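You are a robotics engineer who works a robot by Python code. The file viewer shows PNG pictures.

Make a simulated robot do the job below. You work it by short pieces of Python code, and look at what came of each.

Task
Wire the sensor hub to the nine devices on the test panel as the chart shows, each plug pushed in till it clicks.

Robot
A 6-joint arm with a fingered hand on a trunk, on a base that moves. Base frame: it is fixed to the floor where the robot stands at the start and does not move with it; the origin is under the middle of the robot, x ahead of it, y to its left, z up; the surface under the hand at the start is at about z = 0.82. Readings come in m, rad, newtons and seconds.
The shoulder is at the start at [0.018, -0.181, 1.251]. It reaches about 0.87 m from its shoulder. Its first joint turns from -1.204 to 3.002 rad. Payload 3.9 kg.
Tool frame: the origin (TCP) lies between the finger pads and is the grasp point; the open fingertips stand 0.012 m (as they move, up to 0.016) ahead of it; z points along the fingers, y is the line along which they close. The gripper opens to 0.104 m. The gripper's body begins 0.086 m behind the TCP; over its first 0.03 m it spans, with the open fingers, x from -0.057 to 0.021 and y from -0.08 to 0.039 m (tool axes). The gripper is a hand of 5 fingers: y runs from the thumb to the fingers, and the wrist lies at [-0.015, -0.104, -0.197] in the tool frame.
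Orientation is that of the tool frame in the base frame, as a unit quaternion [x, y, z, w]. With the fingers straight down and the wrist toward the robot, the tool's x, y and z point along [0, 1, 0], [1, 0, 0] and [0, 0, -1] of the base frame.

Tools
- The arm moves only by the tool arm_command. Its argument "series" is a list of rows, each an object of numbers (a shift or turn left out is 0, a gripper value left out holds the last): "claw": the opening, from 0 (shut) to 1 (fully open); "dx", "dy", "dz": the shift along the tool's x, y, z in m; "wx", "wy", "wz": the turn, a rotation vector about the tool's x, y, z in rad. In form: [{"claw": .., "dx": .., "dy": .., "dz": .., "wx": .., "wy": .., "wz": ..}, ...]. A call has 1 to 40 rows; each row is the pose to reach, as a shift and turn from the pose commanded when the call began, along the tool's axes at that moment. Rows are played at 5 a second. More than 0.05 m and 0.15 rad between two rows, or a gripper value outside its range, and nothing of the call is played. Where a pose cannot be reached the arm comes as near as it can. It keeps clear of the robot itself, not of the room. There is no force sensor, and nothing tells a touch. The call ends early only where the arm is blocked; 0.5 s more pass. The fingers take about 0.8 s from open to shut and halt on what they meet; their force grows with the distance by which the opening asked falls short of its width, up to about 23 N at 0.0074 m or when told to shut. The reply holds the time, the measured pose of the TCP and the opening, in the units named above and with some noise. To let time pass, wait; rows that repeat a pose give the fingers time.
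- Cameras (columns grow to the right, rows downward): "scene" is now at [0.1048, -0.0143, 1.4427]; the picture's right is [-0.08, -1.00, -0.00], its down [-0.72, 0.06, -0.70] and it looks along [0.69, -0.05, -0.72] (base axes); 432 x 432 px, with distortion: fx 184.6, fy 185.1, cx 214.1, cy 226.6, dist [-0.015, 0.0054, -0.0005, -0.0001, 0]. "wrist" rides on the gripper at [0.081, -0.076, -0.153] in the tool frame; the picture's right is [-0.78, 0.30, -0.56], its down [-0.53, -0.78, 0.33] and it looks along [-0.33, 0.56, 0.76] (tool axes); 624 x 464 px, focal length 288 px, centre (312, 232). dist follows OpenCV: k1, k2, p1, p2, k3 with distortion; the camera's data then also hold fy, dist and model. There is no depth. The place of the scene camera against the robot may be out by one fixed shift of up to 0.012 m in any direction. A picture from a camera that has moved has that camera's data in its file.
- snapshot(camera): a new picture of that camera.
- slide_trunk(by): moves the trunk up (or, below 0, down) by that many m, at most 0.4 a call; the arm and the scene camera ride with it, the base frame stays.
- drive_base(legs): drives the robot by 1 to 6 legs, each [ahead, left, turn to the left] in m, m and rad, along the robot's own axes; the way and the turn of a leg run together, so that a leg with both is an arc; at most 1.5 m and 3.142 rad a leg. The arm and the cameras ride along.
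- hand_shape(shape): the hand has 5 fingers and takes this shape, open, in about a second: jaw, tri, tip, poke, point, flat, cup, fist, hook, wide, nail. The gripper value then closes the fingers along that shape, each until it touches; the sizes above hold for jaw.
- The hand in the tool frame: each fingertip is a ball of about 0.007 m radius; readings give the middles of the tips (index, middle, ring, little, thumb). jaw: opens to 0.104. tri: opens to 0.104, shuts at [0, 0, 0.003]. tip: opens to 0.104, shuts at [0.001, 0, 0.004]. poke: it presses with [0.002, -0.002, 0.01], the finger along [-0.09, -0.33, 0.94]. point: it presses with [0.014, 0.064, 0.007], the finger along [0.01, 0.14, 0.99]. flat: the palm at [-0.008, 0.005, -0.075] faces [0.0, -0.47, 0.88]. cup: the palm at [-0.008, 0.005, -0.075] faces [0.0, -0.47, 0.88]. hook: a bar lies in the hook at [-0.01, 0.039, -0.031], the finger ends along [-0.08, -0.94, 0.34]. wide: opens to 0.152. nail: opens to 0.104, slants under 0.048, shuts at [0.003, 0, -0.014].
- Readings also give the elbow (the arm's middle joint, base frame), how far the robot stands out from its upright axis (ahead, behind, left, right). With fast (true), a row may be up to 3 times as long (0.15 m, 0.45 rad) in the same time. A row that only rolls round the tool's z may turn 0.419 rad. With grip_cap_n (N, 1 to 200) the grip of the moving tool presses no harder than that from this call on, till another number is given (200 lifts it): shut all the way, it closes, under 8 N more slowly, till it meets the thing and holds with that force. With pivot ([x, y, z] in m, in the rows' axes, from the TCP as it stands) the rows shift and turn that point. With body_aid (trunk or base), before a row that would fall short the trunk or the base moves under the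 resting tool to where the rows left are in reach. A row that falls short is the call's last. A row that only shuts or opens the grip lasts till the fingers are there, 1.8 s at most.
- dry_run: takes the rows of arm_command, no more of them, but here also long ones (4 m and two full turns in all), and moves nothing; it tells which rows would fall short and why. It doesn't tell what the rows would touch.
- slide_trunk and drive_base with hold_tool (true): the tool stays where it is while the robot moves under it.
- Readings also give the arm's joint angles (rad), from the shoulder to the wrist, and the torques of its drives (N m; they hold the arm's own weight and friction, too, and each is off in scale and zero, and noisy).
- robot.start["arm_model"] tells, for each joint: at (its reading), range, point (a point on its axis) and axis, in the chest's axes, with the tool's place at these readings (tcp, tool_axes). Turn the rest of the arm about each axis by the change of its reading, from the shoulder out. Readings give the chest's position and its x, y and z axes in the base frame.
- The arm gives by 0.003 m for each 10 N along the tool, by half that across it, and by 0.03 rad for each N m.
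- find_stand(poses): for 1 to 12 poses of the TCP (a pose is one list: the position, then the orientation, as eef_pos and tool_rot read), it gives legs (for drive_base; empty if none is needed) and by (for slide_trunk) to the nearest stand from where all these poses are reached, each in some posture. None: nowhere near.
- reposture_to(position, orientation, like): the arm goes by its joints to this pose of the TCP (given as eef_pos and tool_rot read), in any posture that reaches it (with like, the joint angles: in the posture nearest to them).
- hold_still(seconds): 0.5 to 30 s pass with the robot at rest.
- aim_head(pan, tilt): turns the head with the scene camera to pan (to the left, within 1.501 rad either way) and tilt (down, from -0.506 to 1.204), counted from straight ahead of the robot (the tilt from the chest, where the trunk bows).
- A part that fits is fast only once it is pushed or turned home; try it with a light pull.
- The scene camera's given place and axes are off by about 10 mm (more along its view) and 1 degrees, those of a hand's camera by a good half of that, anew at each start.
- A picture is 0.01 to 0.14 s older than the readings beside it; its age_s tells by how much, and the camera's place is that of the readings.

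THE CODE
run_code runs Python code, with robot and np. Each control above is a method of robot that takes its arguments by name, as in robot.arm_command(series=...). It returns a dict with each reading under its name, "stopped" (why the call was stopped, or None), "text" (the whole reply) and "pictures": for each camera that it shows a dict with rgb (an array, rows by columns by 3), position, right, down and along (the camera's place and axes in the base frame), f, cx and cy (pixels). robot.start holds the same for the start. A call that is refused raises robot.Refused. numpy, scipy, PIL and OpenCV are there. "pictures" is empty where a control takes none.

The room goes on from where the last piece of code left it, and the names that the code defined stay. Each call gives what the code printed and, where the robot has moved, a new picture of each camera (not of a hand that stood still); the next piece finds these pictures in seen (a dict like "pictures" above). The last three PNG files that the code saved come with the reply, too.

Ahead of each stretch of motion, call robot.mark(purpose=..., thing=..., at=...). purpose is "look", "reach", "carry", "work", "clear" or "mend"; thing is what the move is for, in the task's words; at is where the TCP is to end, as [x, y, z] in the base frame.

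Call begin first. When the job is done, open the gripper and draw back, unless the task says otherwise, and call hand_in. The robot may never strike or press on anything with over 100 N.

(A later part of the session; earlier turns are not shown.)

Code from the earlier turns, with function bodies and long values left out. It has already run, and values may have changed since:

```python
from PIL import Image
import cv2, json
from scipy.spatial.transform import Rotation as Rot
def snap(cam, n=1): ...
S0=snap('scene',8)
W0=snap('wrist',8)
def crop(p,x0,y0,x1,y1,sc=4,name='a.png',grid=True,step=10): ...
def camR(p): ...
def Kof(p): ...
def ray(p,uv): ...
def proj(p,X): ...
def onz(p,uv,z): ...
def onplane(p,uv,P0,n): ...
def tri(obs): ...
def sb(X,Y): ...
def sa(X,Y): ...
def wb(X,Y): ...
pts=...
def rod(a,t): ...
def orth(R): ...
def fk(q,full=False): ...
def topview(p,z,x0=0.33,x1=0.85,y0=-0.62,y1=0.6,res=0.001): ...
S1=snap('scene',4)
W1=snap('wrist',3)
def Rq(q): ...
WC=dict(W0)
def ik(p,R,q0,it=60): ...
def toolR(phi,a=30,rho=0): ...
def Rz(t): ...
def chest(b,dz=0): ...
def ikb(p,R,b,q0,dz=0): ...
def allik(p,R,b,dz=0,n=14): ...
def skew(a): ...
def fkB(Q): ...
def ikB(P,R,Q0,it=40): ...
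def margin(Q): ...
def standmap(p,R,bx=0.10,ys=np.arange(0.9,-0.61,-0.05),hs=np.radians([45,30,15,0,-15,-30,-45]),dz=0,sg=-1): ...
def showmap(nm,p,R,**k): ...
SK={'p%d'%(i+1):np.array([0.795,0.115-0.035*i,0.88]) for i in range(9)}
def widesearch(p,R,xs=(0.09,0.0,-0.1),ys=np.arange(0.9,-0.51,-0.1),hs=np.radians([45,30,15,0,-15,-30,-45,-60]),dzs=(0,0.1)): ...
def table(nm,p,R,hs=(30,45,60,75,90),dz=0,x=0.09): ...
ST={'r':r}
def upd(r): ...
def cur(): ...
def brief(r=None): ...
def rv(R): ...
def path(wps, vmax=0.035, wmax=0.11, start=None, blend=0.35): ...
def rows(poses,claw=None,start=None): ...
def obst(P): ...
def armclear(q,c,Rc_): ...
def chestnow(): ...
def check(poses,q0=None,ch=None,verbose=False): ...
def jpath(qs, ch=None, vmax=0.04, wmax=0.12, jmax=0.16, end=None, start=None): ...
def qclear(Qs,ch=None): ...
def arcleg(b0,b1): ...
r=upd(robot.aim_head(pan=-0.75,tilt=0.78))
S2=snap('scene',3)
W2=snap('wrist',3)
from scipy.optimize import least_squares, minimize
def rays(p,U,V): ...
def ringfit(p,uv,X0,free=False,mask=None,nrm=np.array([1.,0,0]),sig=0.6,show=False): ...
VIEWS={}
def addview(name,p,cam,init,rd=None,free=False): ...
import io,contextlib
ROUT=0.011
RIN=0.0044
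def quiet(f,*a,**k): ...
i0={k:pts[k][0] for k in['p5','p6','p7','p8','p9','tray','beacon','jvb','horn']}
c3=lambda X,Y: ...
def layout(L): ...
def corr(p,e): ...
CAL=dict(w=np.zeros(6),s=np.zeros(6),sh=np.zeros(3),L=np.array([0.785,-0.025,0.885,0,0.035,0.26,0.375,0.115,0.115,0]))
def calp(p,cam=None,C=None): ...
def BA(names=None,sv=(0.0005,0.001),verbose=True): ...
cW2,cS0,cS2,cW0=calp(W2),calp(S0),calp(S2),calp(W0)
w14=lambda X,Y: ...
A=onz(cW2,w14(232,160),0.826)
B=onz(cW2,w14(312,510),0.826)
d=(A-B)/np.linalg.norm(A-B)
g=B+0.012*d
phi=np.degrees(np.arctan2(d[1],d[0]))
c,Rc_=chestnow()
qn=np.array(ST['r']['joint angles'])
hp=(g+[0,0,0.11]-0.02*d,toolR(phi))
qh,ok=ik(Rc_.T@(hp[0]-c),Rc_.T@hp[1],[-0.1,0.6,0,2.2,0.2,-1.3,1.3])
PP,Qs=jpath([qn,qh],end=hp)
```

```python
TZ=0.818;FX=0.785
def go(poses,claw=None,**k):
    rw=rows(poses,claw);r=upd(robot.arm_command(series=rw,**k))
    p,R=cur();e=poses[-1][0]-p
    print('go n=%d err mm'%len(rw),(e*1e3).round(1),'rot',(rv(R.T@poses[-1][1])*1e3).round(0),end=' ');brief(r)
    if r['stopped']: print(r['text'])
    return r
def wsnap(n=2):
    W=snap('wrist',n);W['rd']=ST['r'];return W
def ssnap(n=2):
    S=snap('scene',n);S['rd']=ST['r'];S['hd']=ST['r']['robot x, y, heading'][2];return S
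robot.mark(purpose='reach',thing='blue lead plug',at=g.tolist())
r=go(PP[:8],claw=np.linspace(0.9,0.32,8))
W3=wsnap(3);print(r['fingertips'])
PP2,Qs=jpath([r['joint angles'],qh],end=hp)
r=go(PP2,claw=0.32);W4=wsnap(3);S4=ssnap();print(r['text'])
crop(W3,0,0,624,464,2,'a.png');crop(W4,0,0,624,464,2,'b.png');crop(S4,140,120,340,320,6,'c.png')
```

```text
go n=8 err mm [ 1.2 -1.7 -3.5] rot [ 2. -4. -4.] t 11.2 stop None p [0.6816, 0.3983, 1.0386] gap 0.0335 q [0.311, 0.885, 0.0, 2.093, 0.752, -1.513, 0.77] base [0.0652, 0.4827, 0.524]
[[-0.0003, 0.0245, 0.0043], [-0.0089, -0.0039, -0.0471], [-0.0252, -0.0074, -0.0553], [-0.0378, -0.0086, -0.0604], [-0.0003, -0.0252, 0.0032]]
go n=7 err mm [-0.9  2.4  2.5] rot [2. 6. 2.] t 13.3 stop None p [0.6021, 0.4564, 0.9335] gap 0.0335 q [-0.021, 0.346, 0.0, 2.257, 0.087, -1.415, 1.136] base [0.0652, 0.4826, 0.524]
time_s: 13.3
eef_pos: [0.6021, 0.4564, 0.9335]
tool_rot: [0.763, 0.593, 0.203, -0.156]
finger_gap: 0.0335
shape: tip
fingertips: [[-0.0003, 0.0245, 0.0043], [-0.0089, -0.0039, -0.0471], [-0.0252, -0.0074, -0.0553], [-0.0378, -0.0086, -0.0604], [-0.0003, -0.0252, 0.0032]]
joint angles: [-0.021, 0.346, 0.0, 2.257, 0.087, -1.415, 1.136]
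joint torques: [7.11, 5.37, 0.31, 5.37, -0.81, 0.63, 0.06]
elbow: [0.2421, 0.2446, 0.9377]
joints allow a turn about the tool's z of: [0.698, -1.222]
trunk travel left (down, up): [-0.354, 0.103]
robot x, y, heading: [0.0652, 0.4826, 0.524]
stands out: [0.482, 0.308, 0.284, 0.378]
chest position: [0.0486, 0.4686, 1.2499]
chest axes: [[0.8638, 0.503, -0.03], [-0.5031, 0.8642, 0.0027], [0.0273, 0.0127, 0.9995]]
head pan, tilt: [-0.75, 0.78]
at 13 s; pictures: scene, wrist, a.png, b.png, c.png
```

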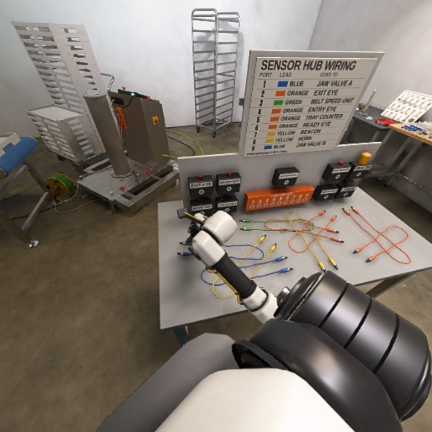

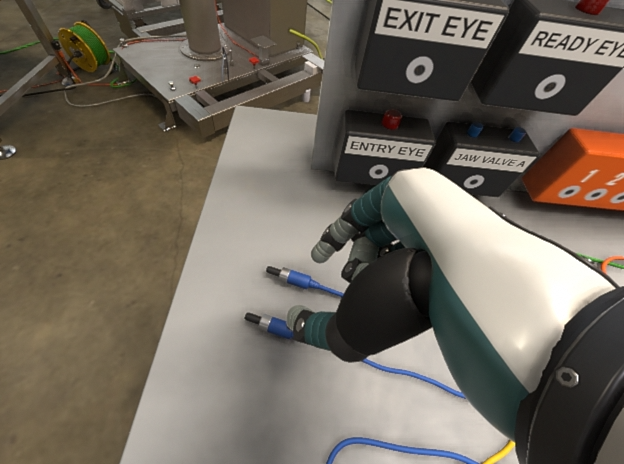

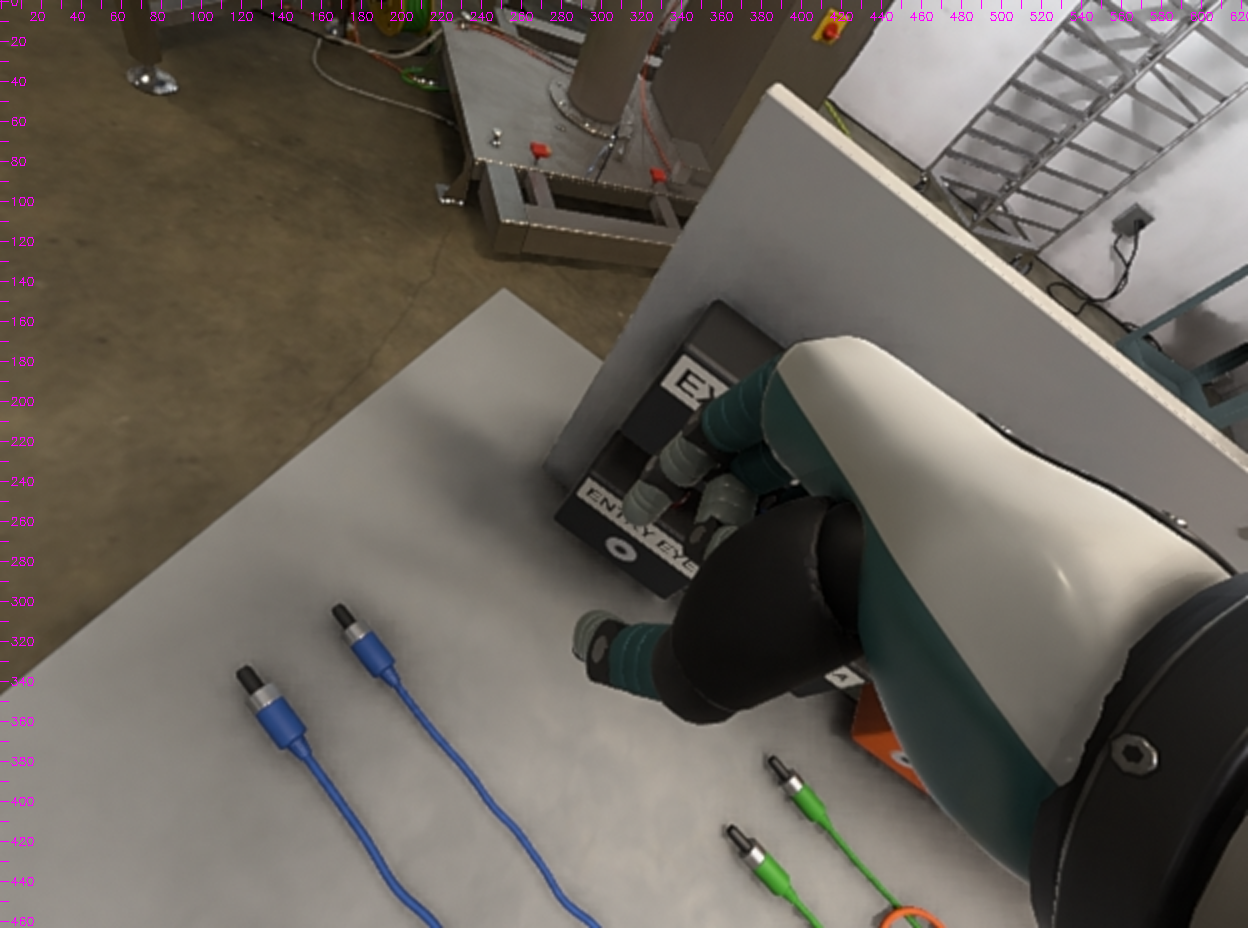

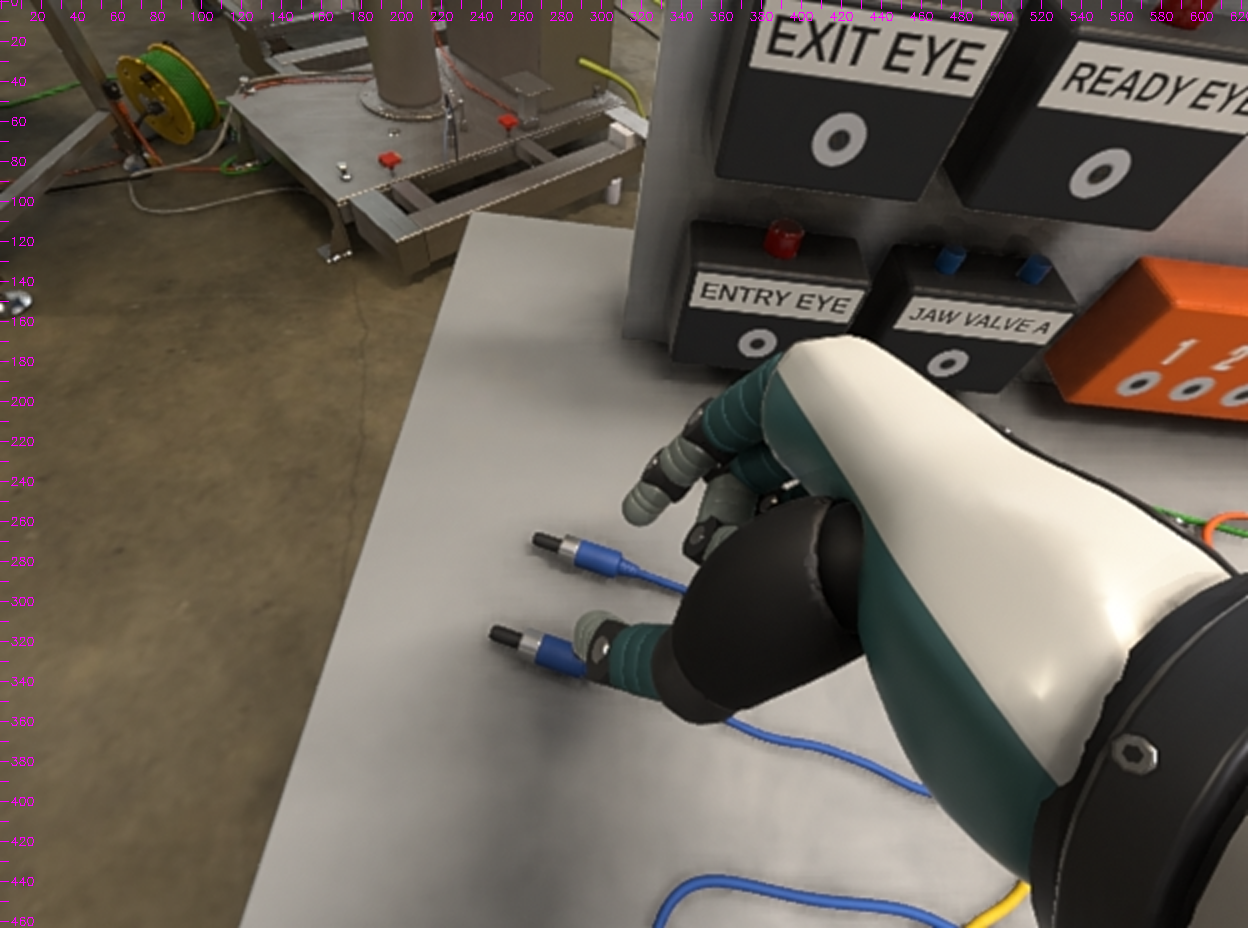

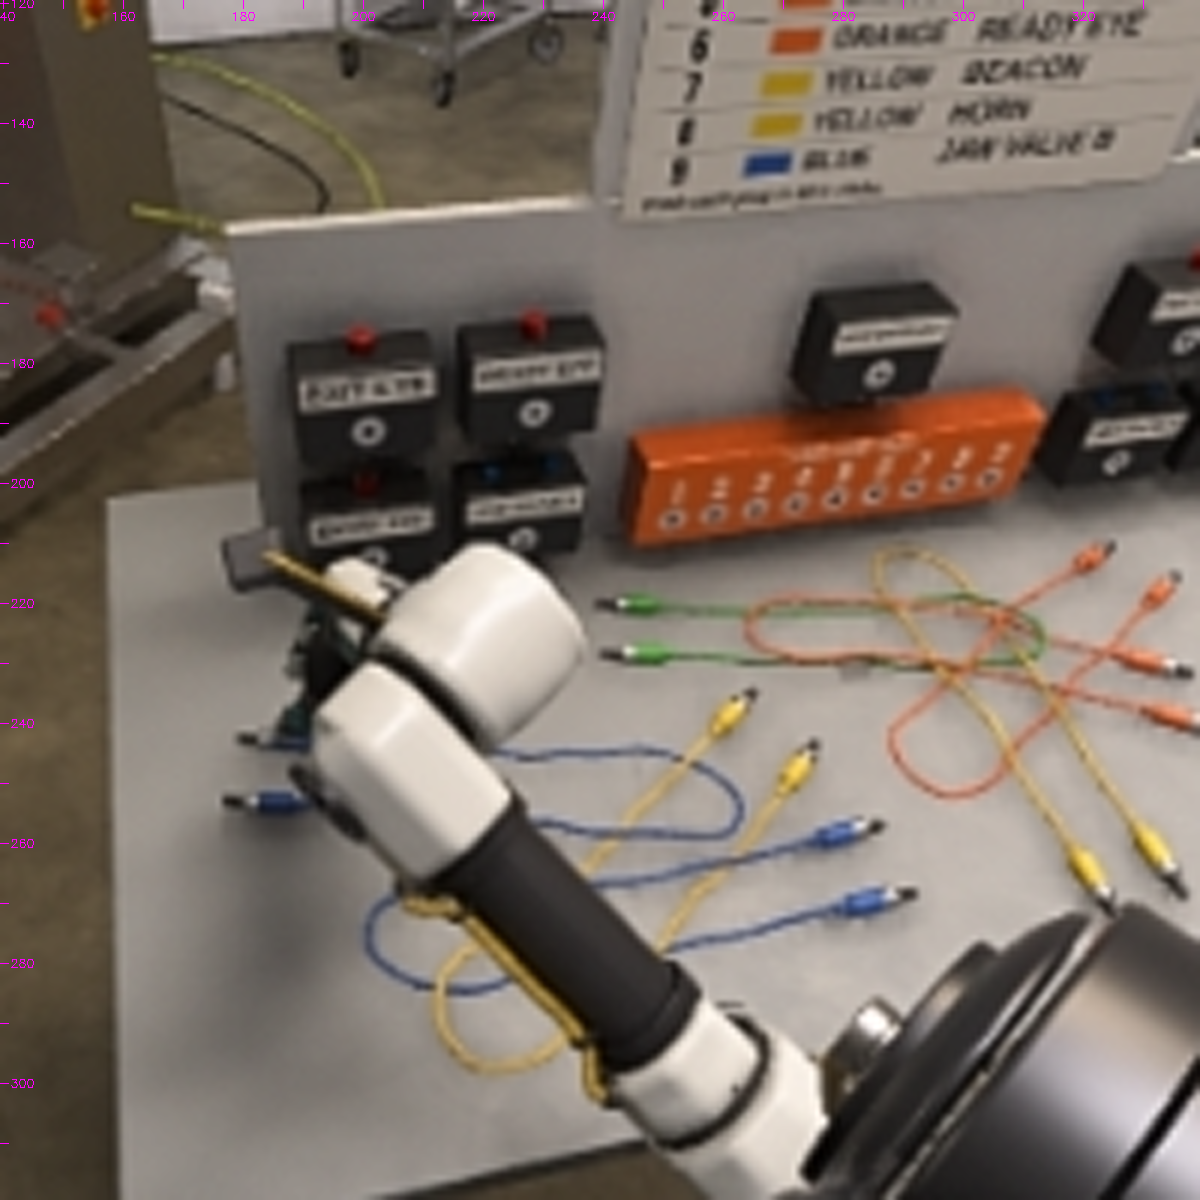

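```python
for W in(W0,W2,W3,W4):
    rd=W['rd'];Rt=Rq(rd['tool_rot']);print(Rt.T@(W['position']-rd['eef_pos']),(Rt.T@camR(W)).T[2],[x['position'] for x in W['all'][:3]])
print(W4['r'].keys())
def autoview(name,p,cam,keys):
    q=calp(p,cam);addview(name,p,cam,{k:proj(q,SK[k]) for k in keys},p.get('rd'))
autoview('W3',W3,'w',['entry']);autoview('W4',W4,'w',['entry','exit','ready','jva','p1','p2'])
quiet(autoview,'S4',S4,'s',['exit','ready','belt','tray','jvb','horn','beacon']+['p%d'%i for i in range(1,10)])
BA();
crop(W4,235,245,335,345,12,'a.png');crop(W3,105,290,215,390,11,'b.png');crop(W4,395,45,445,95,16,'c.png')
```

```text
[ 0.0813 -0.0778 -0.151 ] [-0.3346  0.5571  0.7601] [array([ 0.3177, -0.4228,  1.4144]), array([ 0.3177, -0.4228,  1.4144]), array([ 0.3177, -0.4228,  1.4144])]
[ 0.0803 -0.0776 -0.1514] [-0.3357  0.5571  0.7595] [array([0.5533, 0.2777, 1.4153]), array([0.5533, 0.2777, 1.4153]), array([0.5533, 0.2777, 1.4153])]
[ 0.0801 -0.0779 -0.153 ] [-0.334   0.5553  0.7616] [array([0.5904, 0.4254, 1.2024]), array([0.5904, 0.4254, 1.2024]), array([0.5904, 0.4254, 1.2024])]
[ 0.0809 -0.0776 -0.1536] [-0.3324  0.5572  0.7609] [array([0.525 , 0.4702, 1.1068]), array([0.525 , 0.4702, 1.1068]), array([0.525 , 0.4702, 1.1068])]
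dict_keys(['stopped', 'text', 'taken', 'pictures'])
W3 entry [309.97 274.36] [1.4 1.2] [] 8.4 98
W4 entry [378.27 171.37] [1.9 0.6] [] 9.0 114
W4 exit [419.06  69.73] [3.1 0.3] [] 6.2 110
W4 ready [549.41  86.6 ] [4.1 0.3] [] 6.2 114
W4 jva [473.36 181.42] [2.3 0.7] [] 8.9 120
W4 p1 [568.89 191.45] [2.8 0.8] [] 7.0 108
W4 p2 [595.41 194.2 ] [3.  0.8] [] 6.8 107
w [-0.1022  2.5318 -2.4451  4.9901  3.2872 -3.0603] [1.0708 1.1159 4.3691 1.3992 0.9965 0.9921]
s [  2.0602   2.6684 -14.966  -11.3828 -10.3003 -16.2696] sh [-1.4375  3.7051  1.4262]
L [ 0.7885 -0.011   0.8713  0.0138  0.0359  0.2695  0.3892  0.1198  0.1199 -0.    ] [2.8552 1.3693 4.4131 1.2555 0.0711 0.473  0.6756 0.3049 0.3936 0.1658]
W0 9 rms 0.05 [ 0.1 -0.3 -0.3  1.1  0.2 -0. ]
W2 10 rms 0.04 [ 0.   0.5  0.  -0.6 -0.   0.1]
S0 18 rms 0.04 [ 0.1  0.2 -0.3 -0.5  0.4 -0.1]
S1 12 rms 0.05 [-0.  -0.   0.3 -0.  -0.5  0.2]
S2 12 rms 0.04 [-0.  -0.1  0.   0.2  0.  -0. ]
W3 1 rms 0.03 [-0.4 -0.1  0.   0.1 -0.5  0.1]
W4 6 rms 0.06 [ 0.2 -0.   0.3 -0.5  0.3 -0.1]
S4 16 rms 0.04 [-0.1 -0.1 -0.1  0.2  0.1 -0.1]
at 13 s; pictures: a.png, b.png, c.png
```

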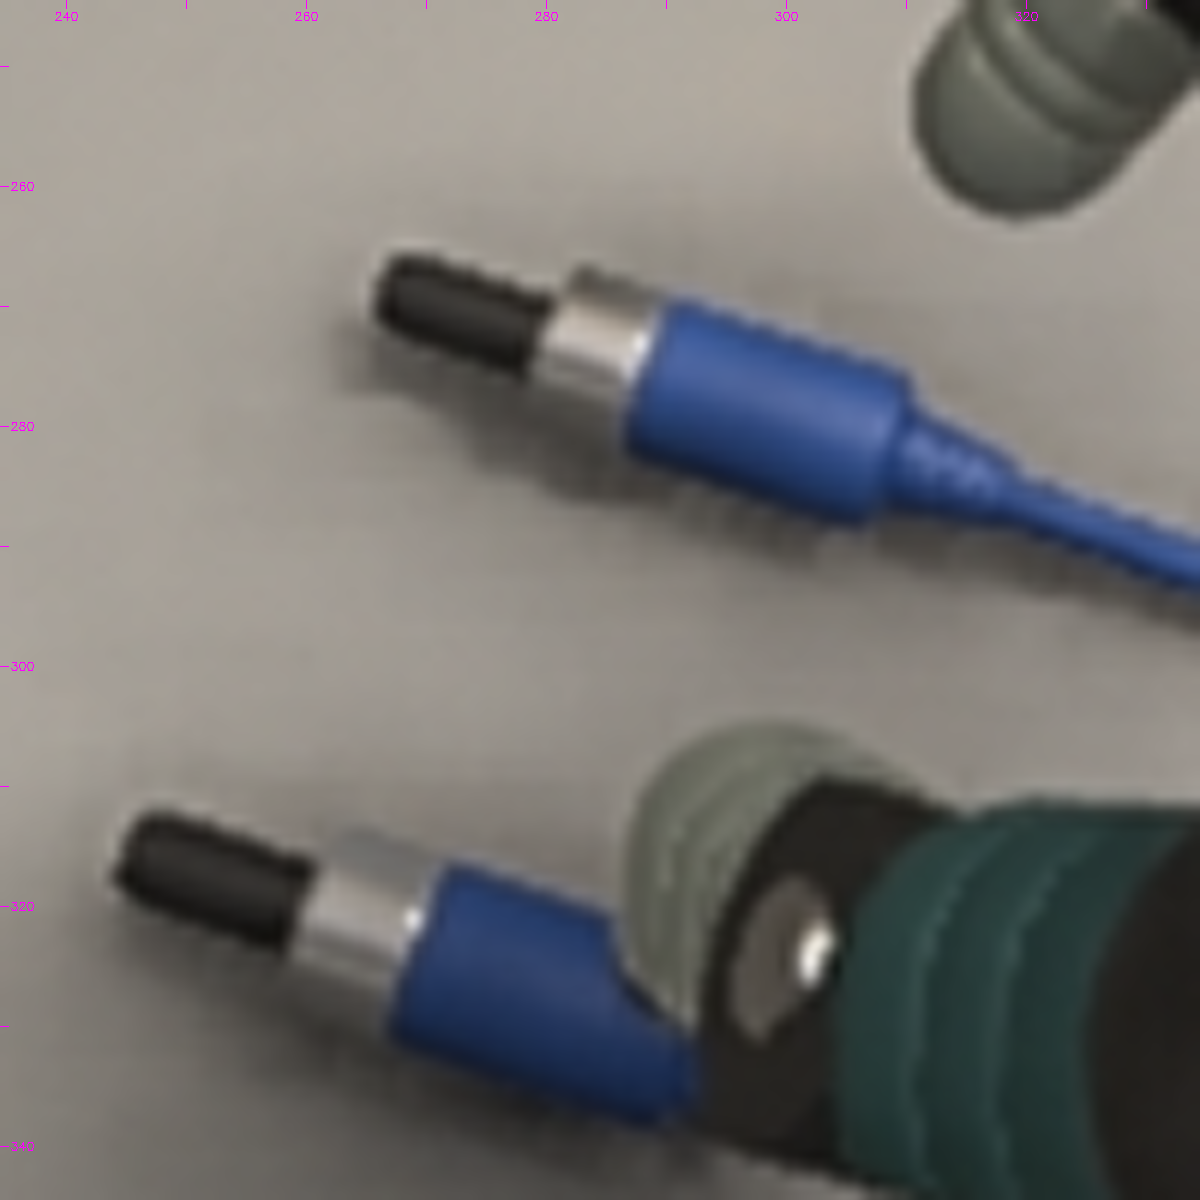

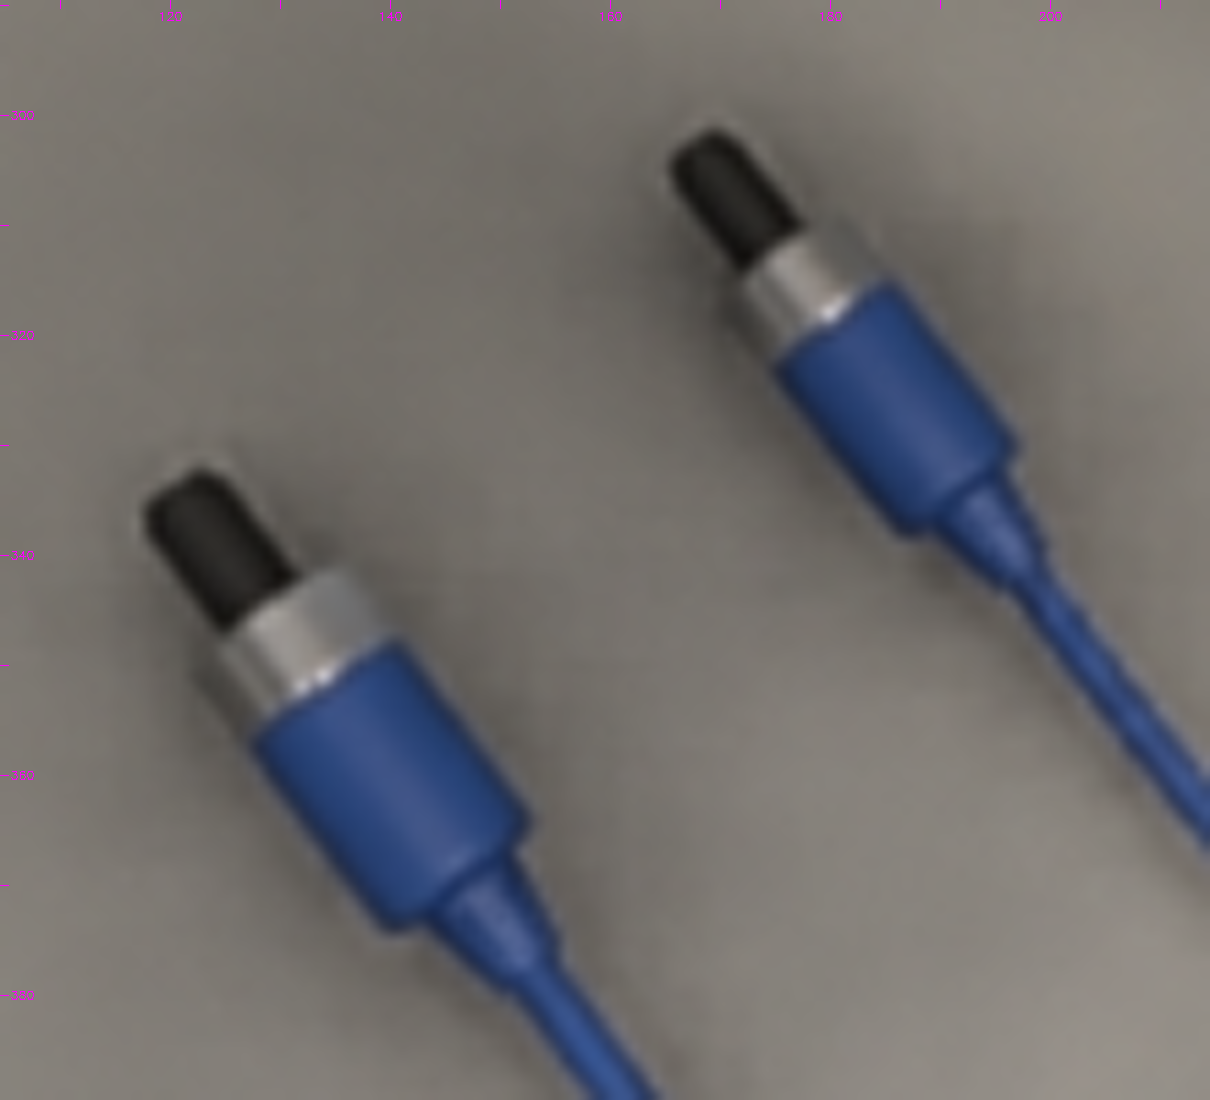

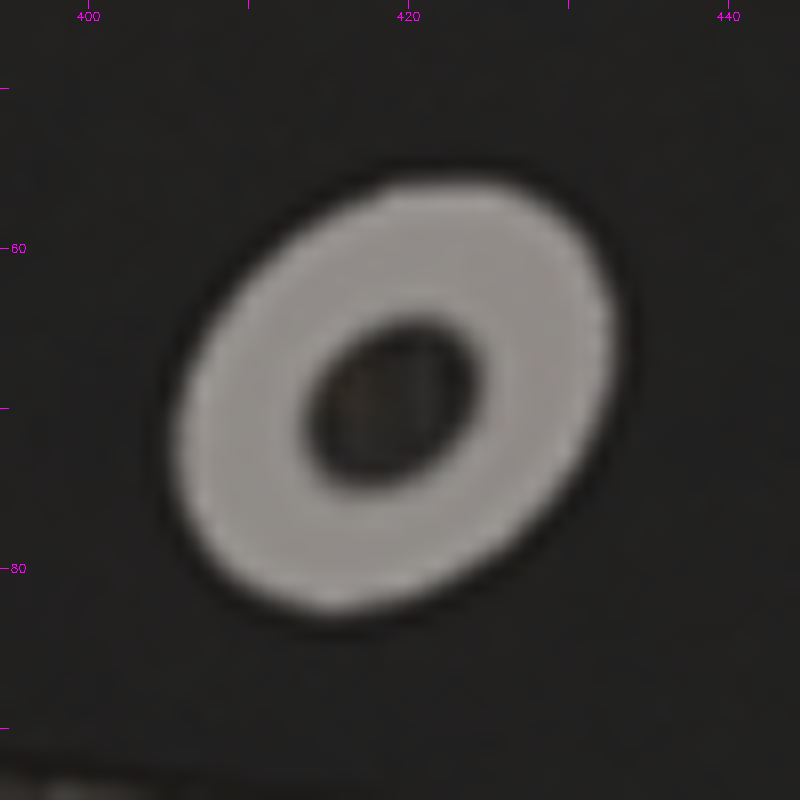

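```python
from scipy.ndimage import map_coordinates, gaussian_filter1d
SH=dict(rp=0.00375,rt=0.0028,ch=0.0012,s1=0.015,s2=0.023,s3=0.045,rb=0.0075,rc=0.0075)
COLV={'blue':np.array([-0.7,-0.3,1.0]),'orange':np.array([1.0,-0.3,-0.7]),'yellow':np.array([0.55,0.45,-1.0]),'green':np.array([-0.45,1.0,-0.55])}
def basis(d):
    e1=np.cross(d,[0.1,0.2,1.0]);e1/=np.linalg.norm(e1);return e1,np.cross(d,e1)
def psamples(p,tip,d,sh=None):
    # (kind, s-key weights, r-key, unit radial vector, image normal)
    sh=sh or SH;e1,e2=basis(d);out=[];C=p['position']
    def sil(s,r):
        w=C-(tip-s*d);w=w-d*(w@d);L=np.linalg.norm(w);w/=L;t=np.cross(d,w);c=r/L;sn=np.sqrt(1-c*c);return w,t,[w*c+t*sn,w*c-t*sn]
    def n2(X,T,O):
        a=proj(p,[X,X+1e-4*T,X+1e-4*O]);t=a[1]-a[0];n=np.array([-t[1],t[0]]);n/=np.linalg.norm(n)+1e-12;return n*np.sign(n@(a[2]-a[0]))
    w,t,us=sil(0.01,sh['rp'])
    for u in us:
        n=n2(tip-0.008*d+sh['rp']*u,d,u)
        for s in np.linspace(0.0025,0.0115,9): out.append(('pin',{'c':s},'rp',u,n))
    w,t,us=sil(0.03,sh['rb'])
    for u in us:
        n=n2(tip-0.03*d+sh['rb']*u,d,u)
        for f in np.linspace(0.07,0.9,14): out.append(('body',{'s2':1-f,'s3':f},'rb',u,n))
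    for a in np.radians(np.linspace(-62,62,11)):
        u=w*np.cos(a)+t*np.sin(a);T=np.cross(d,u)
        out.append(('front',{'s2':1},'rb',u,n2(tip-sh['s2']*d+sh['rb']*u,T,d)))
    behind=(C-(tip-sh['s1']*d))@d<0
    sg=-1 if (C-tip)@d>0 else 1
    for a in np.radians(np.linspace(-42,42,5)):
        u=sg*w*np.cos(a)+t*np.sin(a);T=np.cross(d,u)
        out.append(('tip',{'c':0.0},'rt',u,n2(tip+sh['rt']*u,T,d)))
    if behind:
        for a in np.radians(np.linspace(-18,18,4)):
            u=w*np.cos(a)+t*np.sin(a);T=np.cross(d,u)
            out.append(('base',{'s1':1},'rc',u,n2(tip-sh['s1']*d+sh['rc']*u,T,-d)))
    for a in np.radians([-66,-56,56,66]):
        sg=-1 if (C-(tip-sh['s3']*d))@d<0 else 1
        u=sg*w*np.cos(a)+t*np.sin(a);T=np.cross(d,u)
        out.append(('rear',{'s3':1},'rb',u,n2(tip-sh['s3']*d+sh['rb']*u,T,-d)))
    return out
def spoints(sm,tip,d,sh):
    s=np.array([sum(v if k=='c' else v*sh[k] for k,v in x[1].items()) for x in sm]);r=np.array([sh[x[2]] for x in sm]);u=np.array([x[3] for x in sm])
    u=u-np.outer(u@d,d);return tip-np.outer(s,d)+r[:,None]*u
def fproj(p,X):
    if 'dist' in p: return proj(p,X).reshape(-1,2)
    Xc=(X-p['position'])@np.array([p['right'],p['down'],p['along']]).T;return p['f']*Xc[:,:2]/Xc[:,2:]+[p['cx'],p['cy']]
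def pedges(p,sm,tip,d,col,rad,mask=None,sh=None,skip=()):
    im=p['rgb'].astype(float);F={'l':-im.mean(2),'c':im@COLV[col]};uv=fproj(p,spoints(sm,tip,d,sh or SH));ts=np.arange(-rad-1.5,rad+1.51,0.25);keep=[];E=[];Wt=[]
    H,W=im.shape[:2]
    for i,(x,q) in enumerate(zip(sm,uv)):
        if x[0] in skip or not(3<q[0]<W-4 and 3<q[1]<H-4): continue
        n=x[4];tt=np.array([-n[1],n[0]])
        if mask is not None and not all(mask[int(round(q[1]+k*n[1])),int(round(q[0]+k*n[0]))] for k in(-2,0,2)): continue
        f=F['l' if x[0] in('pin','tip','base') else 'c']
        pr=np.mean([map_coordinates(f,[q[1]+ts*n[1]+o*tt[1],q[0]+ts*n[0]+o*tt[0]],order=1,mode='nearest') for o in(-0.5,0,0.5)],0)
        gr=-gaussian_filter1d(pr,2.0,order=1,mode='nearest')*4;gr2=np.where(np.abs(ts)<=rad,gr*np.exp(-0.5*(ts/(1.5*rad))**2),-1e9);j=gr2.argmax()
        if gr[j]<7 or abs(ts[j])>=rad: continue
        w=np.clip(gr[max(j-6,0):j+7]-0.5*gr[j],0,None);t0=(w*ts[max(j-6,0):j+7]).sum()/w.sum()
        keep.append(i);E.append(q+t0*n);Wt.append(min(1,gr[j]/22))
    return [sm[i] for i in keep],np.array(E),np.array(Wt)
def dvec(az,el): return np.array([np.cos(az)*np.cos(el),np.sin(az)*np.cos(el),np.sin(el)])
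def plugfit(views,tip,d,col,prior=None,shape=(),rads=(5,3,2,1.5,1.5),masks=None,skip=(),fs=0.3):
    tip=np.array(tip,float);d=np.array(d,float);d/=np.linalg.norm(d);sh=dict(SH);masks=masks or [None]*len(views)
    for rad in rads:
        D=[pedges(p,psamples(p,tip,d,sh),tip,d,col,rad,m,sh,skip) for p,m in zip(views,masks)];e1,e2=basis(d)
        def un(x):
            dd=d+x[3]*e1*0.03+x[4]*e2*0.03;s_=dict(sh)
            for k,v in zip(shape,x[5:]): s_[k]=sh[k]+v*1e-3
            return tip+x[:3]*1e-3,dd/np.linalg.norm(dd),s_
        def res(x):
            t_,d_,s_=un(x);o=[]
            for p,(sm,E,Wt) in zip(views,D):
                if len(sm): o.append(Wt*((fproj(p,spoints(sm,t_,d_,s_))-E)*np.array([y[4] for y in sm])).sum(1))
            o.append(x*0.005)
            if prior: o.append(0.2*np.array(prior(t_,d_)))
            return np.concatenate(o)
        nE=sum(len(x[0]) for x in D)
        def loss(z):
            c=(fs*max(1,rad/1.5))**2;t=1+z/c;r_=np.array([c*np.log(t),1/t,-1/(c*t*t)]);r_[:,nE:]=[z[nE:],np.ones(len(z)-nE),np.zeros(len(z)-nE)];r_[2]=0;return r_
        s=least_squares(res,np.zeros(5+len(shape)),loss=loss,diff_step=None);tip,d,sh=un(s.x)
    rr=res(s.x)[:nE];cov=np.linalg.inv(s.jac.T@s.jac)*0.04
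    return dict(tip=tip,d=d,sh=sh,D=D,n=nE,rms=np.sqrt(np.mean(np.minimum(rr**2,1))),sd=np.sqrt(np.diag(cov)),rr=rr)
def drawfit(p,f,i=0,half=45,sc=10,extra=None):
    c=fproj(p,(f['tip']-0.02*f['d'])[None])[0];x0,y0=np.clip((c-half).astype(int),0,[624-2*half,464-2*half])
    im=crop(p,x0,y0,x0+2*half,y0+2*half,sc,None);T=lambda q:tuple(((np.array(q)-[x0,y0]+0.5)*sc).round().astype(int).tolist())
    for q in fproj(p,spoints(psamples(p,f['tip'],f['d'],f['sh']),f['tip'],f['d'],f['sh'])): cv2.circle(im,T(q),2,(0,255,0),-1)
    if i is not None:
        for q in f['D'][i][1]: cv2.circle(im,T(q),2,(255,0,0),-1)
    for q in (extra if extra is not None else []): cv2.drawMarker(im,T(q),(255,255,0),0,14,1)
    return im
def azel(d): return np.degrees([np.arctan2(d[1],d[0]),np.arcsin(d[2])]).round(1)
cW2,cW3,cW4=calp(W2),calp(W3),calp(W4)
w12=lambda X,Y:(235+X/12-.5,245+Y/12-.5);w11=lambda X,Y:(105+X/11-.5,290+Y/11-.5)
ta,e=tri([(cW4,w12(378,285)),(cW3,w11(690,145))]);ra,e2=tri([(cW4,w12(890,450)),(cW3,w11(962,485))]);print(ta,e,ra,e2)
tb,e=tri([(cW4,w12(120,843)),(cW3,w11(172,487))]);print(tb,e)
fa=plugfit([cW2,cW3,cW4],ta,ta-ra,'blue',shape=('rp','s1','s2','s3','rb'))
print(fa['tip'],azel(fa['d']),fa['sh'],fa['n'],fa['rms'],fa['sd'])
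fb=plugfit([cW2,cW3,cW4],tb,fa['d'],'blue',shape=('rp','s1','s2','s3','rb'))
print(fb['tip'],azel(fb['d']),fb['sh'],fb['n'],fb['rms'],fb['sd'])
Image.fromarray(np.vstack([np.hstack([drawfit(p,f,i,35,7) for i,p in enumerate([cW2,cW3,cW4])]) for f in(fa,fb)])).save('a.png')
```

```text
[0.6615 0.4973 0.8284] [array([0.4, 0.2]), array([-0.2, -0.4])] [0.6504 0.4513 0.8284] [array([0.1, 0. ]), array([-0. , -0.1])]
[0.6099 0.5106 0.8284] [array([0.6, 0.3]), array([-0.3, -0.5])]
[0.6618 0.4971 0.8278] [75.8 -1.4] {'rp': np.float64(0.003757857537324326), 'rt': 0.0028, 'ch': 0.0012, 's1': np.float64(0.016107651432982713), 's2': np.float64(0.025306981595305512), 's3': np.float64(0.047133191991930154), 'rb': np.float64(0.006807792494355411), 'rc': 0.0075} 210 0.29059119755655377 [0.0887 0.0885 0.2478 0.1042 0.2887 0.0345 0.162  0.1379 0.154  0.03  ]
[0.6099 0.5103 0.8276] [75.7 -1.6] {'rp': np.float64(0.0037811642752453266), 'rt': 0.0028, 'ch': 0.0012, 's1': np.float64(0.016232806754868857), 's2': np.float64(0.02549548109026911), 's3': np.float64(0.047476501215325824), 'rb': np.float64(0.006936006408613627), 'rc': 0.0075} 204 0.3771795328692482 [0.0576 0.0845 0.2622 0.0652 0.3497 0.03   0.1539 0.1445 0.1587 0.0287]
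at 13 s; pictures: a.png
```

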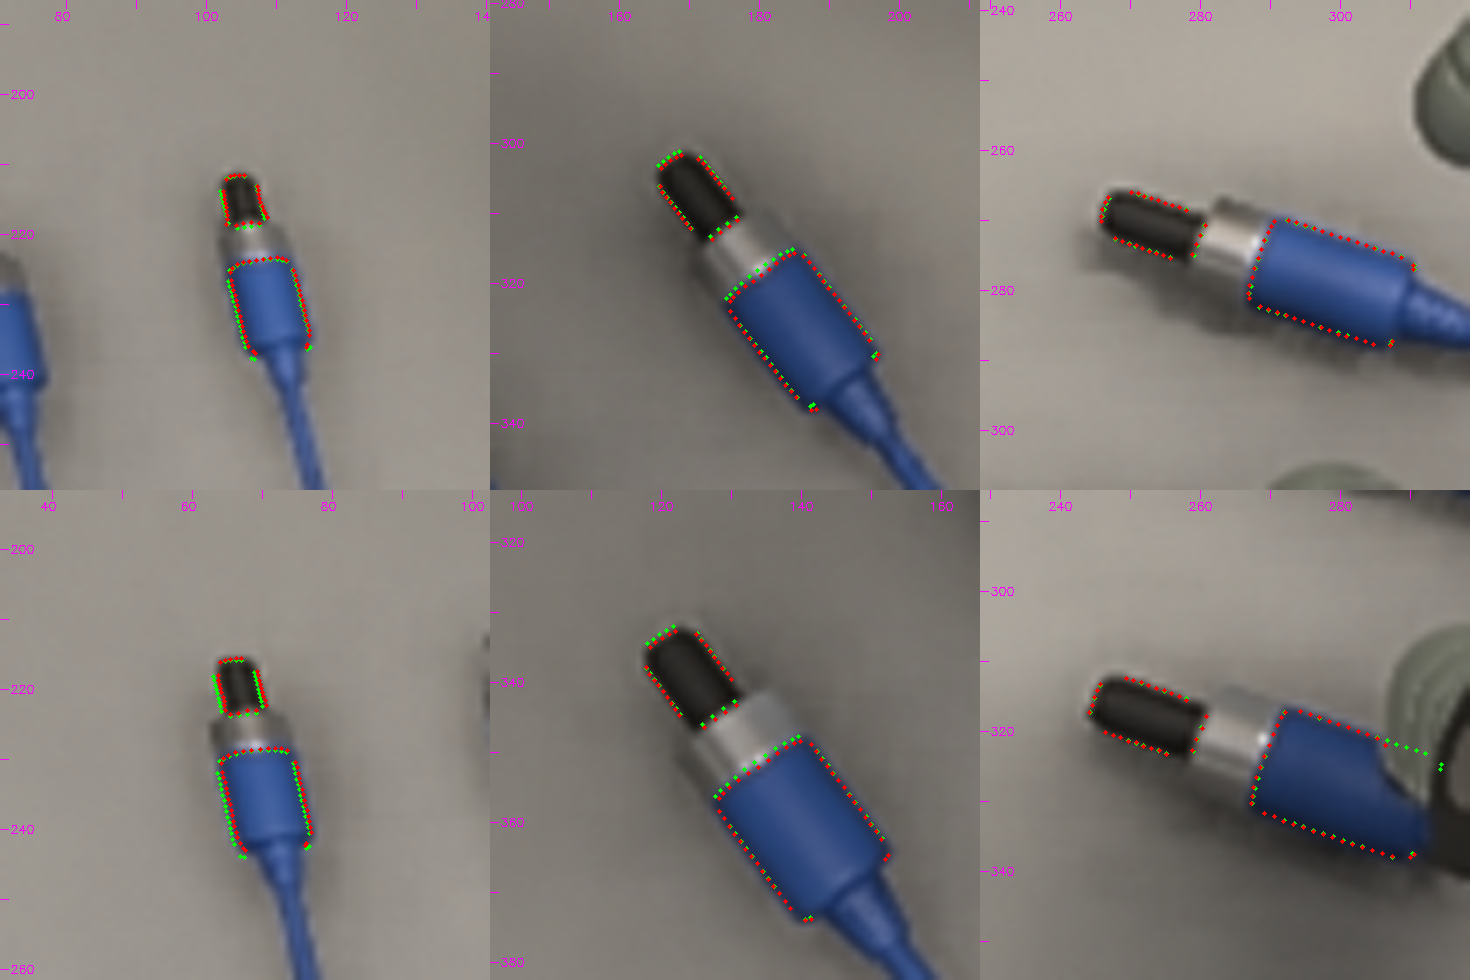

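```python
SH.update(rp=0.00377,s1=0.016,s2=0.0252,s3=0.0472,rb=0.0069)
A=[];bb=[]
for W in(W0,W2,W3,W4):
    rd=W['rd'];Rt=Rq(rd['tool_rot']);A.append(np.c_[np.eye(3),-Rt.T]);bb.append(Rt.T@(W['position']-rd['eef_pos']))
A=np.vstack(A);bb=np.concatenate(bb);x=np.linalg.lstsq(A,bb,rcond=None)[0];print(x,(A@x-bb)*1e3)
def circfit(p,c,r,a0,a1,rad=2.0):
    im=p['rgb'].astype(float);c=np.array(c,float)
    for it in range(3):
        P=[]
        for a in np.radians(np.linspace(a0,a1,30)):
            n=np.array([np.cos(a),np.sin(a)]);ts=np.arange(-rad-1.5,rad+1.51,0.25);q=c+np.outer(r+ts,n)
            pr=np.array([map_coordinates(im[...,k],[q[:,1],q[:,0]],order=1) for k in range(3)])
            gr=np.linalg.norm(gaussian_filter1d(pr,2.0,order=1,axis=1,mode='nearest'),axis=0);j=np.where(np.abs(ts)<=rad,gr,0).argmax()
            w=np.clip(gr[max(j-6,0):j+7]-0.5*gr[j],0,None);P.append(c+n*(r+(w*ts[max(j-6,0):j+7]).sum()/w.sum()))
        P=np.array(P);s=least_squares(lambda x:np.linalg.norm(P-x[:2],axis=1)-x[2],[*c,r],loss='cauchy',f_scale=0.2);c,r=s.x[:2],s.x[2]
    return c,r,np.std(s.fun),P
for W in(W3,W4):
    print(circfit(W,(319.3,253.7),9.1,50,200)[:3],circfit(W,(298.5,316.8),12.2,170,290)[:3])
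print(circfit(W1,(332.5,216),8,70,215)[:3],circfit(W1,(276,379),12,150,230)[:3])
WCn=dict(f=W4['f'],cx=312.,cy=232.,position=np.array([0.081,-0.076,-0.153]),right=WC['right'],down=WC['down'],along=WC['along'])
tips=[[-0.0003,0.0245,0.0043],[-0.0003,-0.0252,0.0032],[0,0.0581,0.0028],[0.0002,-0.0599,0.0019]]
print(proj(calp(WCn),tips));print(proj(calp(WC),tips))
Image.fromarray(np.hstack([crop(W4,275,225,355,345,9,None),crop(W1,255,190,355,400,9,None)[:1080]])).save('a.png');crop(W1,250,335,330,405,10,'b.png')
```

```text
[ 0.0828 -0.0795 -0.1547 -0.0021  0.0015  0.0028] [-0.0293  0.3779 -0.9463  0.1762 -0.8732 -0.5378  0.1995 -0.0055  0.63   -0.3463  0.5009  0.8541]
(array([319.4573, 253.6055]), np.float64(9.157541422424034), np.float64(0.8482230615139923)) (array([298.8729, 316.8109]), np.float64(12.370281300315344), np.float64(0.148615415249845))
(array([319.7051, 253.5396]), np.float64(9.272396287436383), np.float64(0.06650988638957338)) (array([298.4653, 316.4652]), np.float64(11.91604571895002), np.float64(0.07242348377658642))
(array([333.5548, 215.7649]), np.float64(8.760919500708425), np.float64(0.08934678380891395)) (array([284.0536, 379.6772]), np.float64(19.656994494588826), np.float64(0.2832703487976891))
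[[318.1637 255.0519]
 [296.2562 320.8851]
 [331.2653 218.819 ]
 [275.8869 380.9295]]
[[320.8658 252.4083]
 [299.3492 317.962 ]
 [333.7771 216.3187]
 [279.3375 377.7756]]
at 13 s; pictures: a.png, b.png
```

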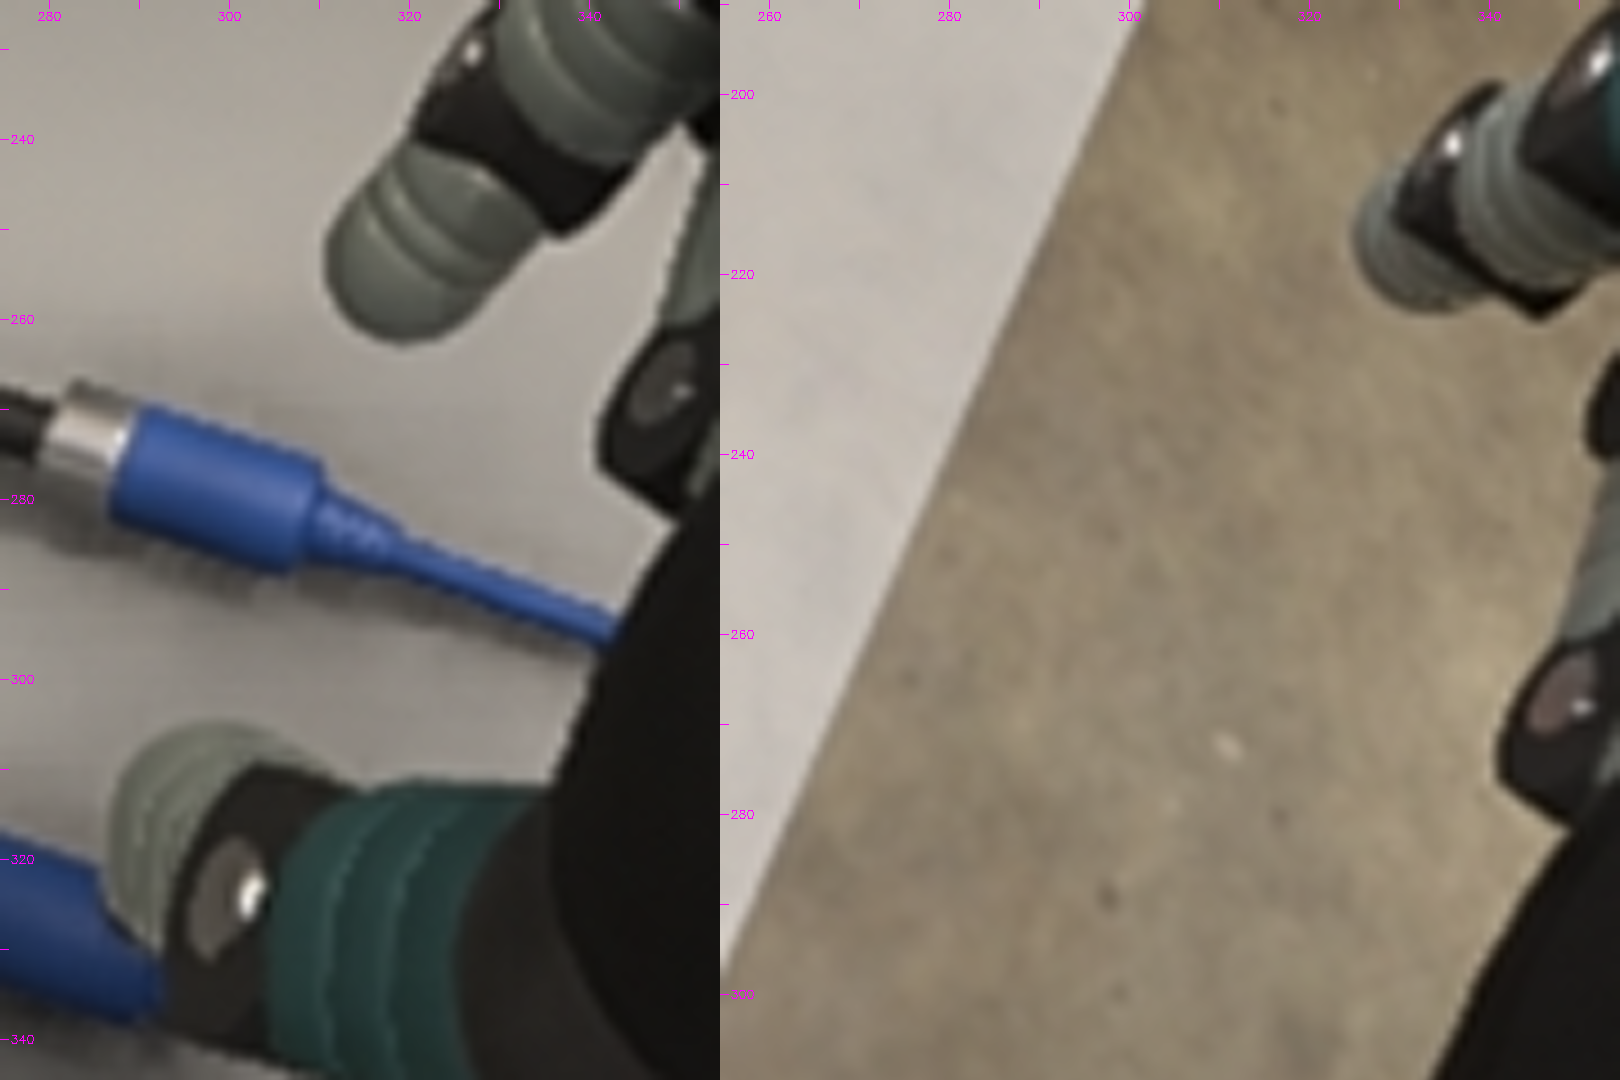

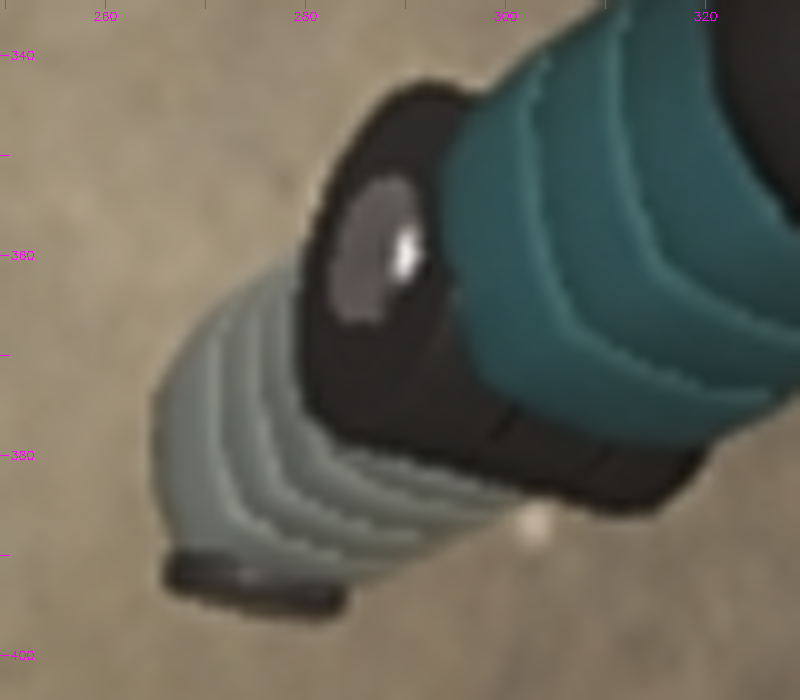

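```python
PM=np.array([0.0807,-0.0777,-0.1525]);RM=orth(np.mean([Rq(W['rd']['tool_rot']).T@camR(W) for W in(W0,W2,W3,W4)],0))
def tpose(W):
    R=camR(W)@RM.T;return W['position']-R@PM,R
PINCH=np.array([-0.0002,-0.0003,0.0038])
def grasp_pose(tip,d,s=0.038,a=30,dz=0.0):
    R=toolR(np.degrees(np.arctan2(d[1],d[0])),a);return tip-s*d+[0,0,dz]-R@PINCH,R
def go(poses,claw=None,start=None,**k):
    rw=rows(poses,claw,start);r=upd(robot.arm_command(series=rw,**k))
    p,R=cur();e=poses[-1][0]-p
    print('go n=%d err mm'%len(rw),(e*1e3).round(1),'rot',(rv(R.T@poses[-1][1])*1e3).round(0),end=' ');brief(r)
    if r['stopped']: print(r['text'])
    return r
gp,gR=grasp_pose(fb['tip'],fb['d']);print(gp)
t4=tpose(W4);print(t4[0],cur()[0])
PP=path([(gp+[0,0,0.018],gR)],start=t4,vmax=0.025);print(check(PP))
r=go(PP,start=t4);print(r['pictures'].keys(),[ (k,v['position']) for k,v in r['pictures'].items()])
W5=wsnap(3);t5=tpose(W5);print(W5['position'],t5[0]-(gp+[0,0,0.018]),rv(t5[1].T@gR))
cW5=calp(W5)
f5=plugfit([cW5],fb['tip'],fb['d'],'blue',prior=lambda t,d:[(t[2]-fb['tip'][2])/0.002,(d[2]-fb['d'][2])/0.01]);print(f5['tip'],azel(f5['d']),f5['rms'],f5['sd'])
Image.fromarray(drawfit(cW5,f5,0,55,10)).save('a.png')
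```

```text
[0.6004 0.4717 0.8321]
[0.6023 0.4564 0.9346] [0.6021 0.4564 0.9335]
{'ok': True, 'marg': np.float64(0.29), 'step': np.float64(0.07), 'arm': np.float64(0.089), 'hand': np.float64(0.039), 'q': array([-0.09,  0.21,  0.  ,  2.05, -0.01, -1.14,  1.07])}
go n=5 err mm [-0.7  0.2 -0.5] rot [1. 4. 2.] t 14.6 stop None p [0.6011, 0.4715, 0.8506] gap 0.0335 q [-0.086, 0.188, 0.0, 2.054, -0.026, -1.155, 1.051] base [0.0652, 0.4826, 0.524]
dict_keys([]) []
[0.5245 0.4845 1.0219] [ 0.001  -0.001  -0.0005] [0.0005 0.0051 0.0023]
[0.6096 0.5087 0.829 ] [75.3 -1.9] 0.124656955543505 [0.2431 0.0763 0.5412 0.1353 0.2329]
at 15 s; pictures: scene, wrist, a.png
```

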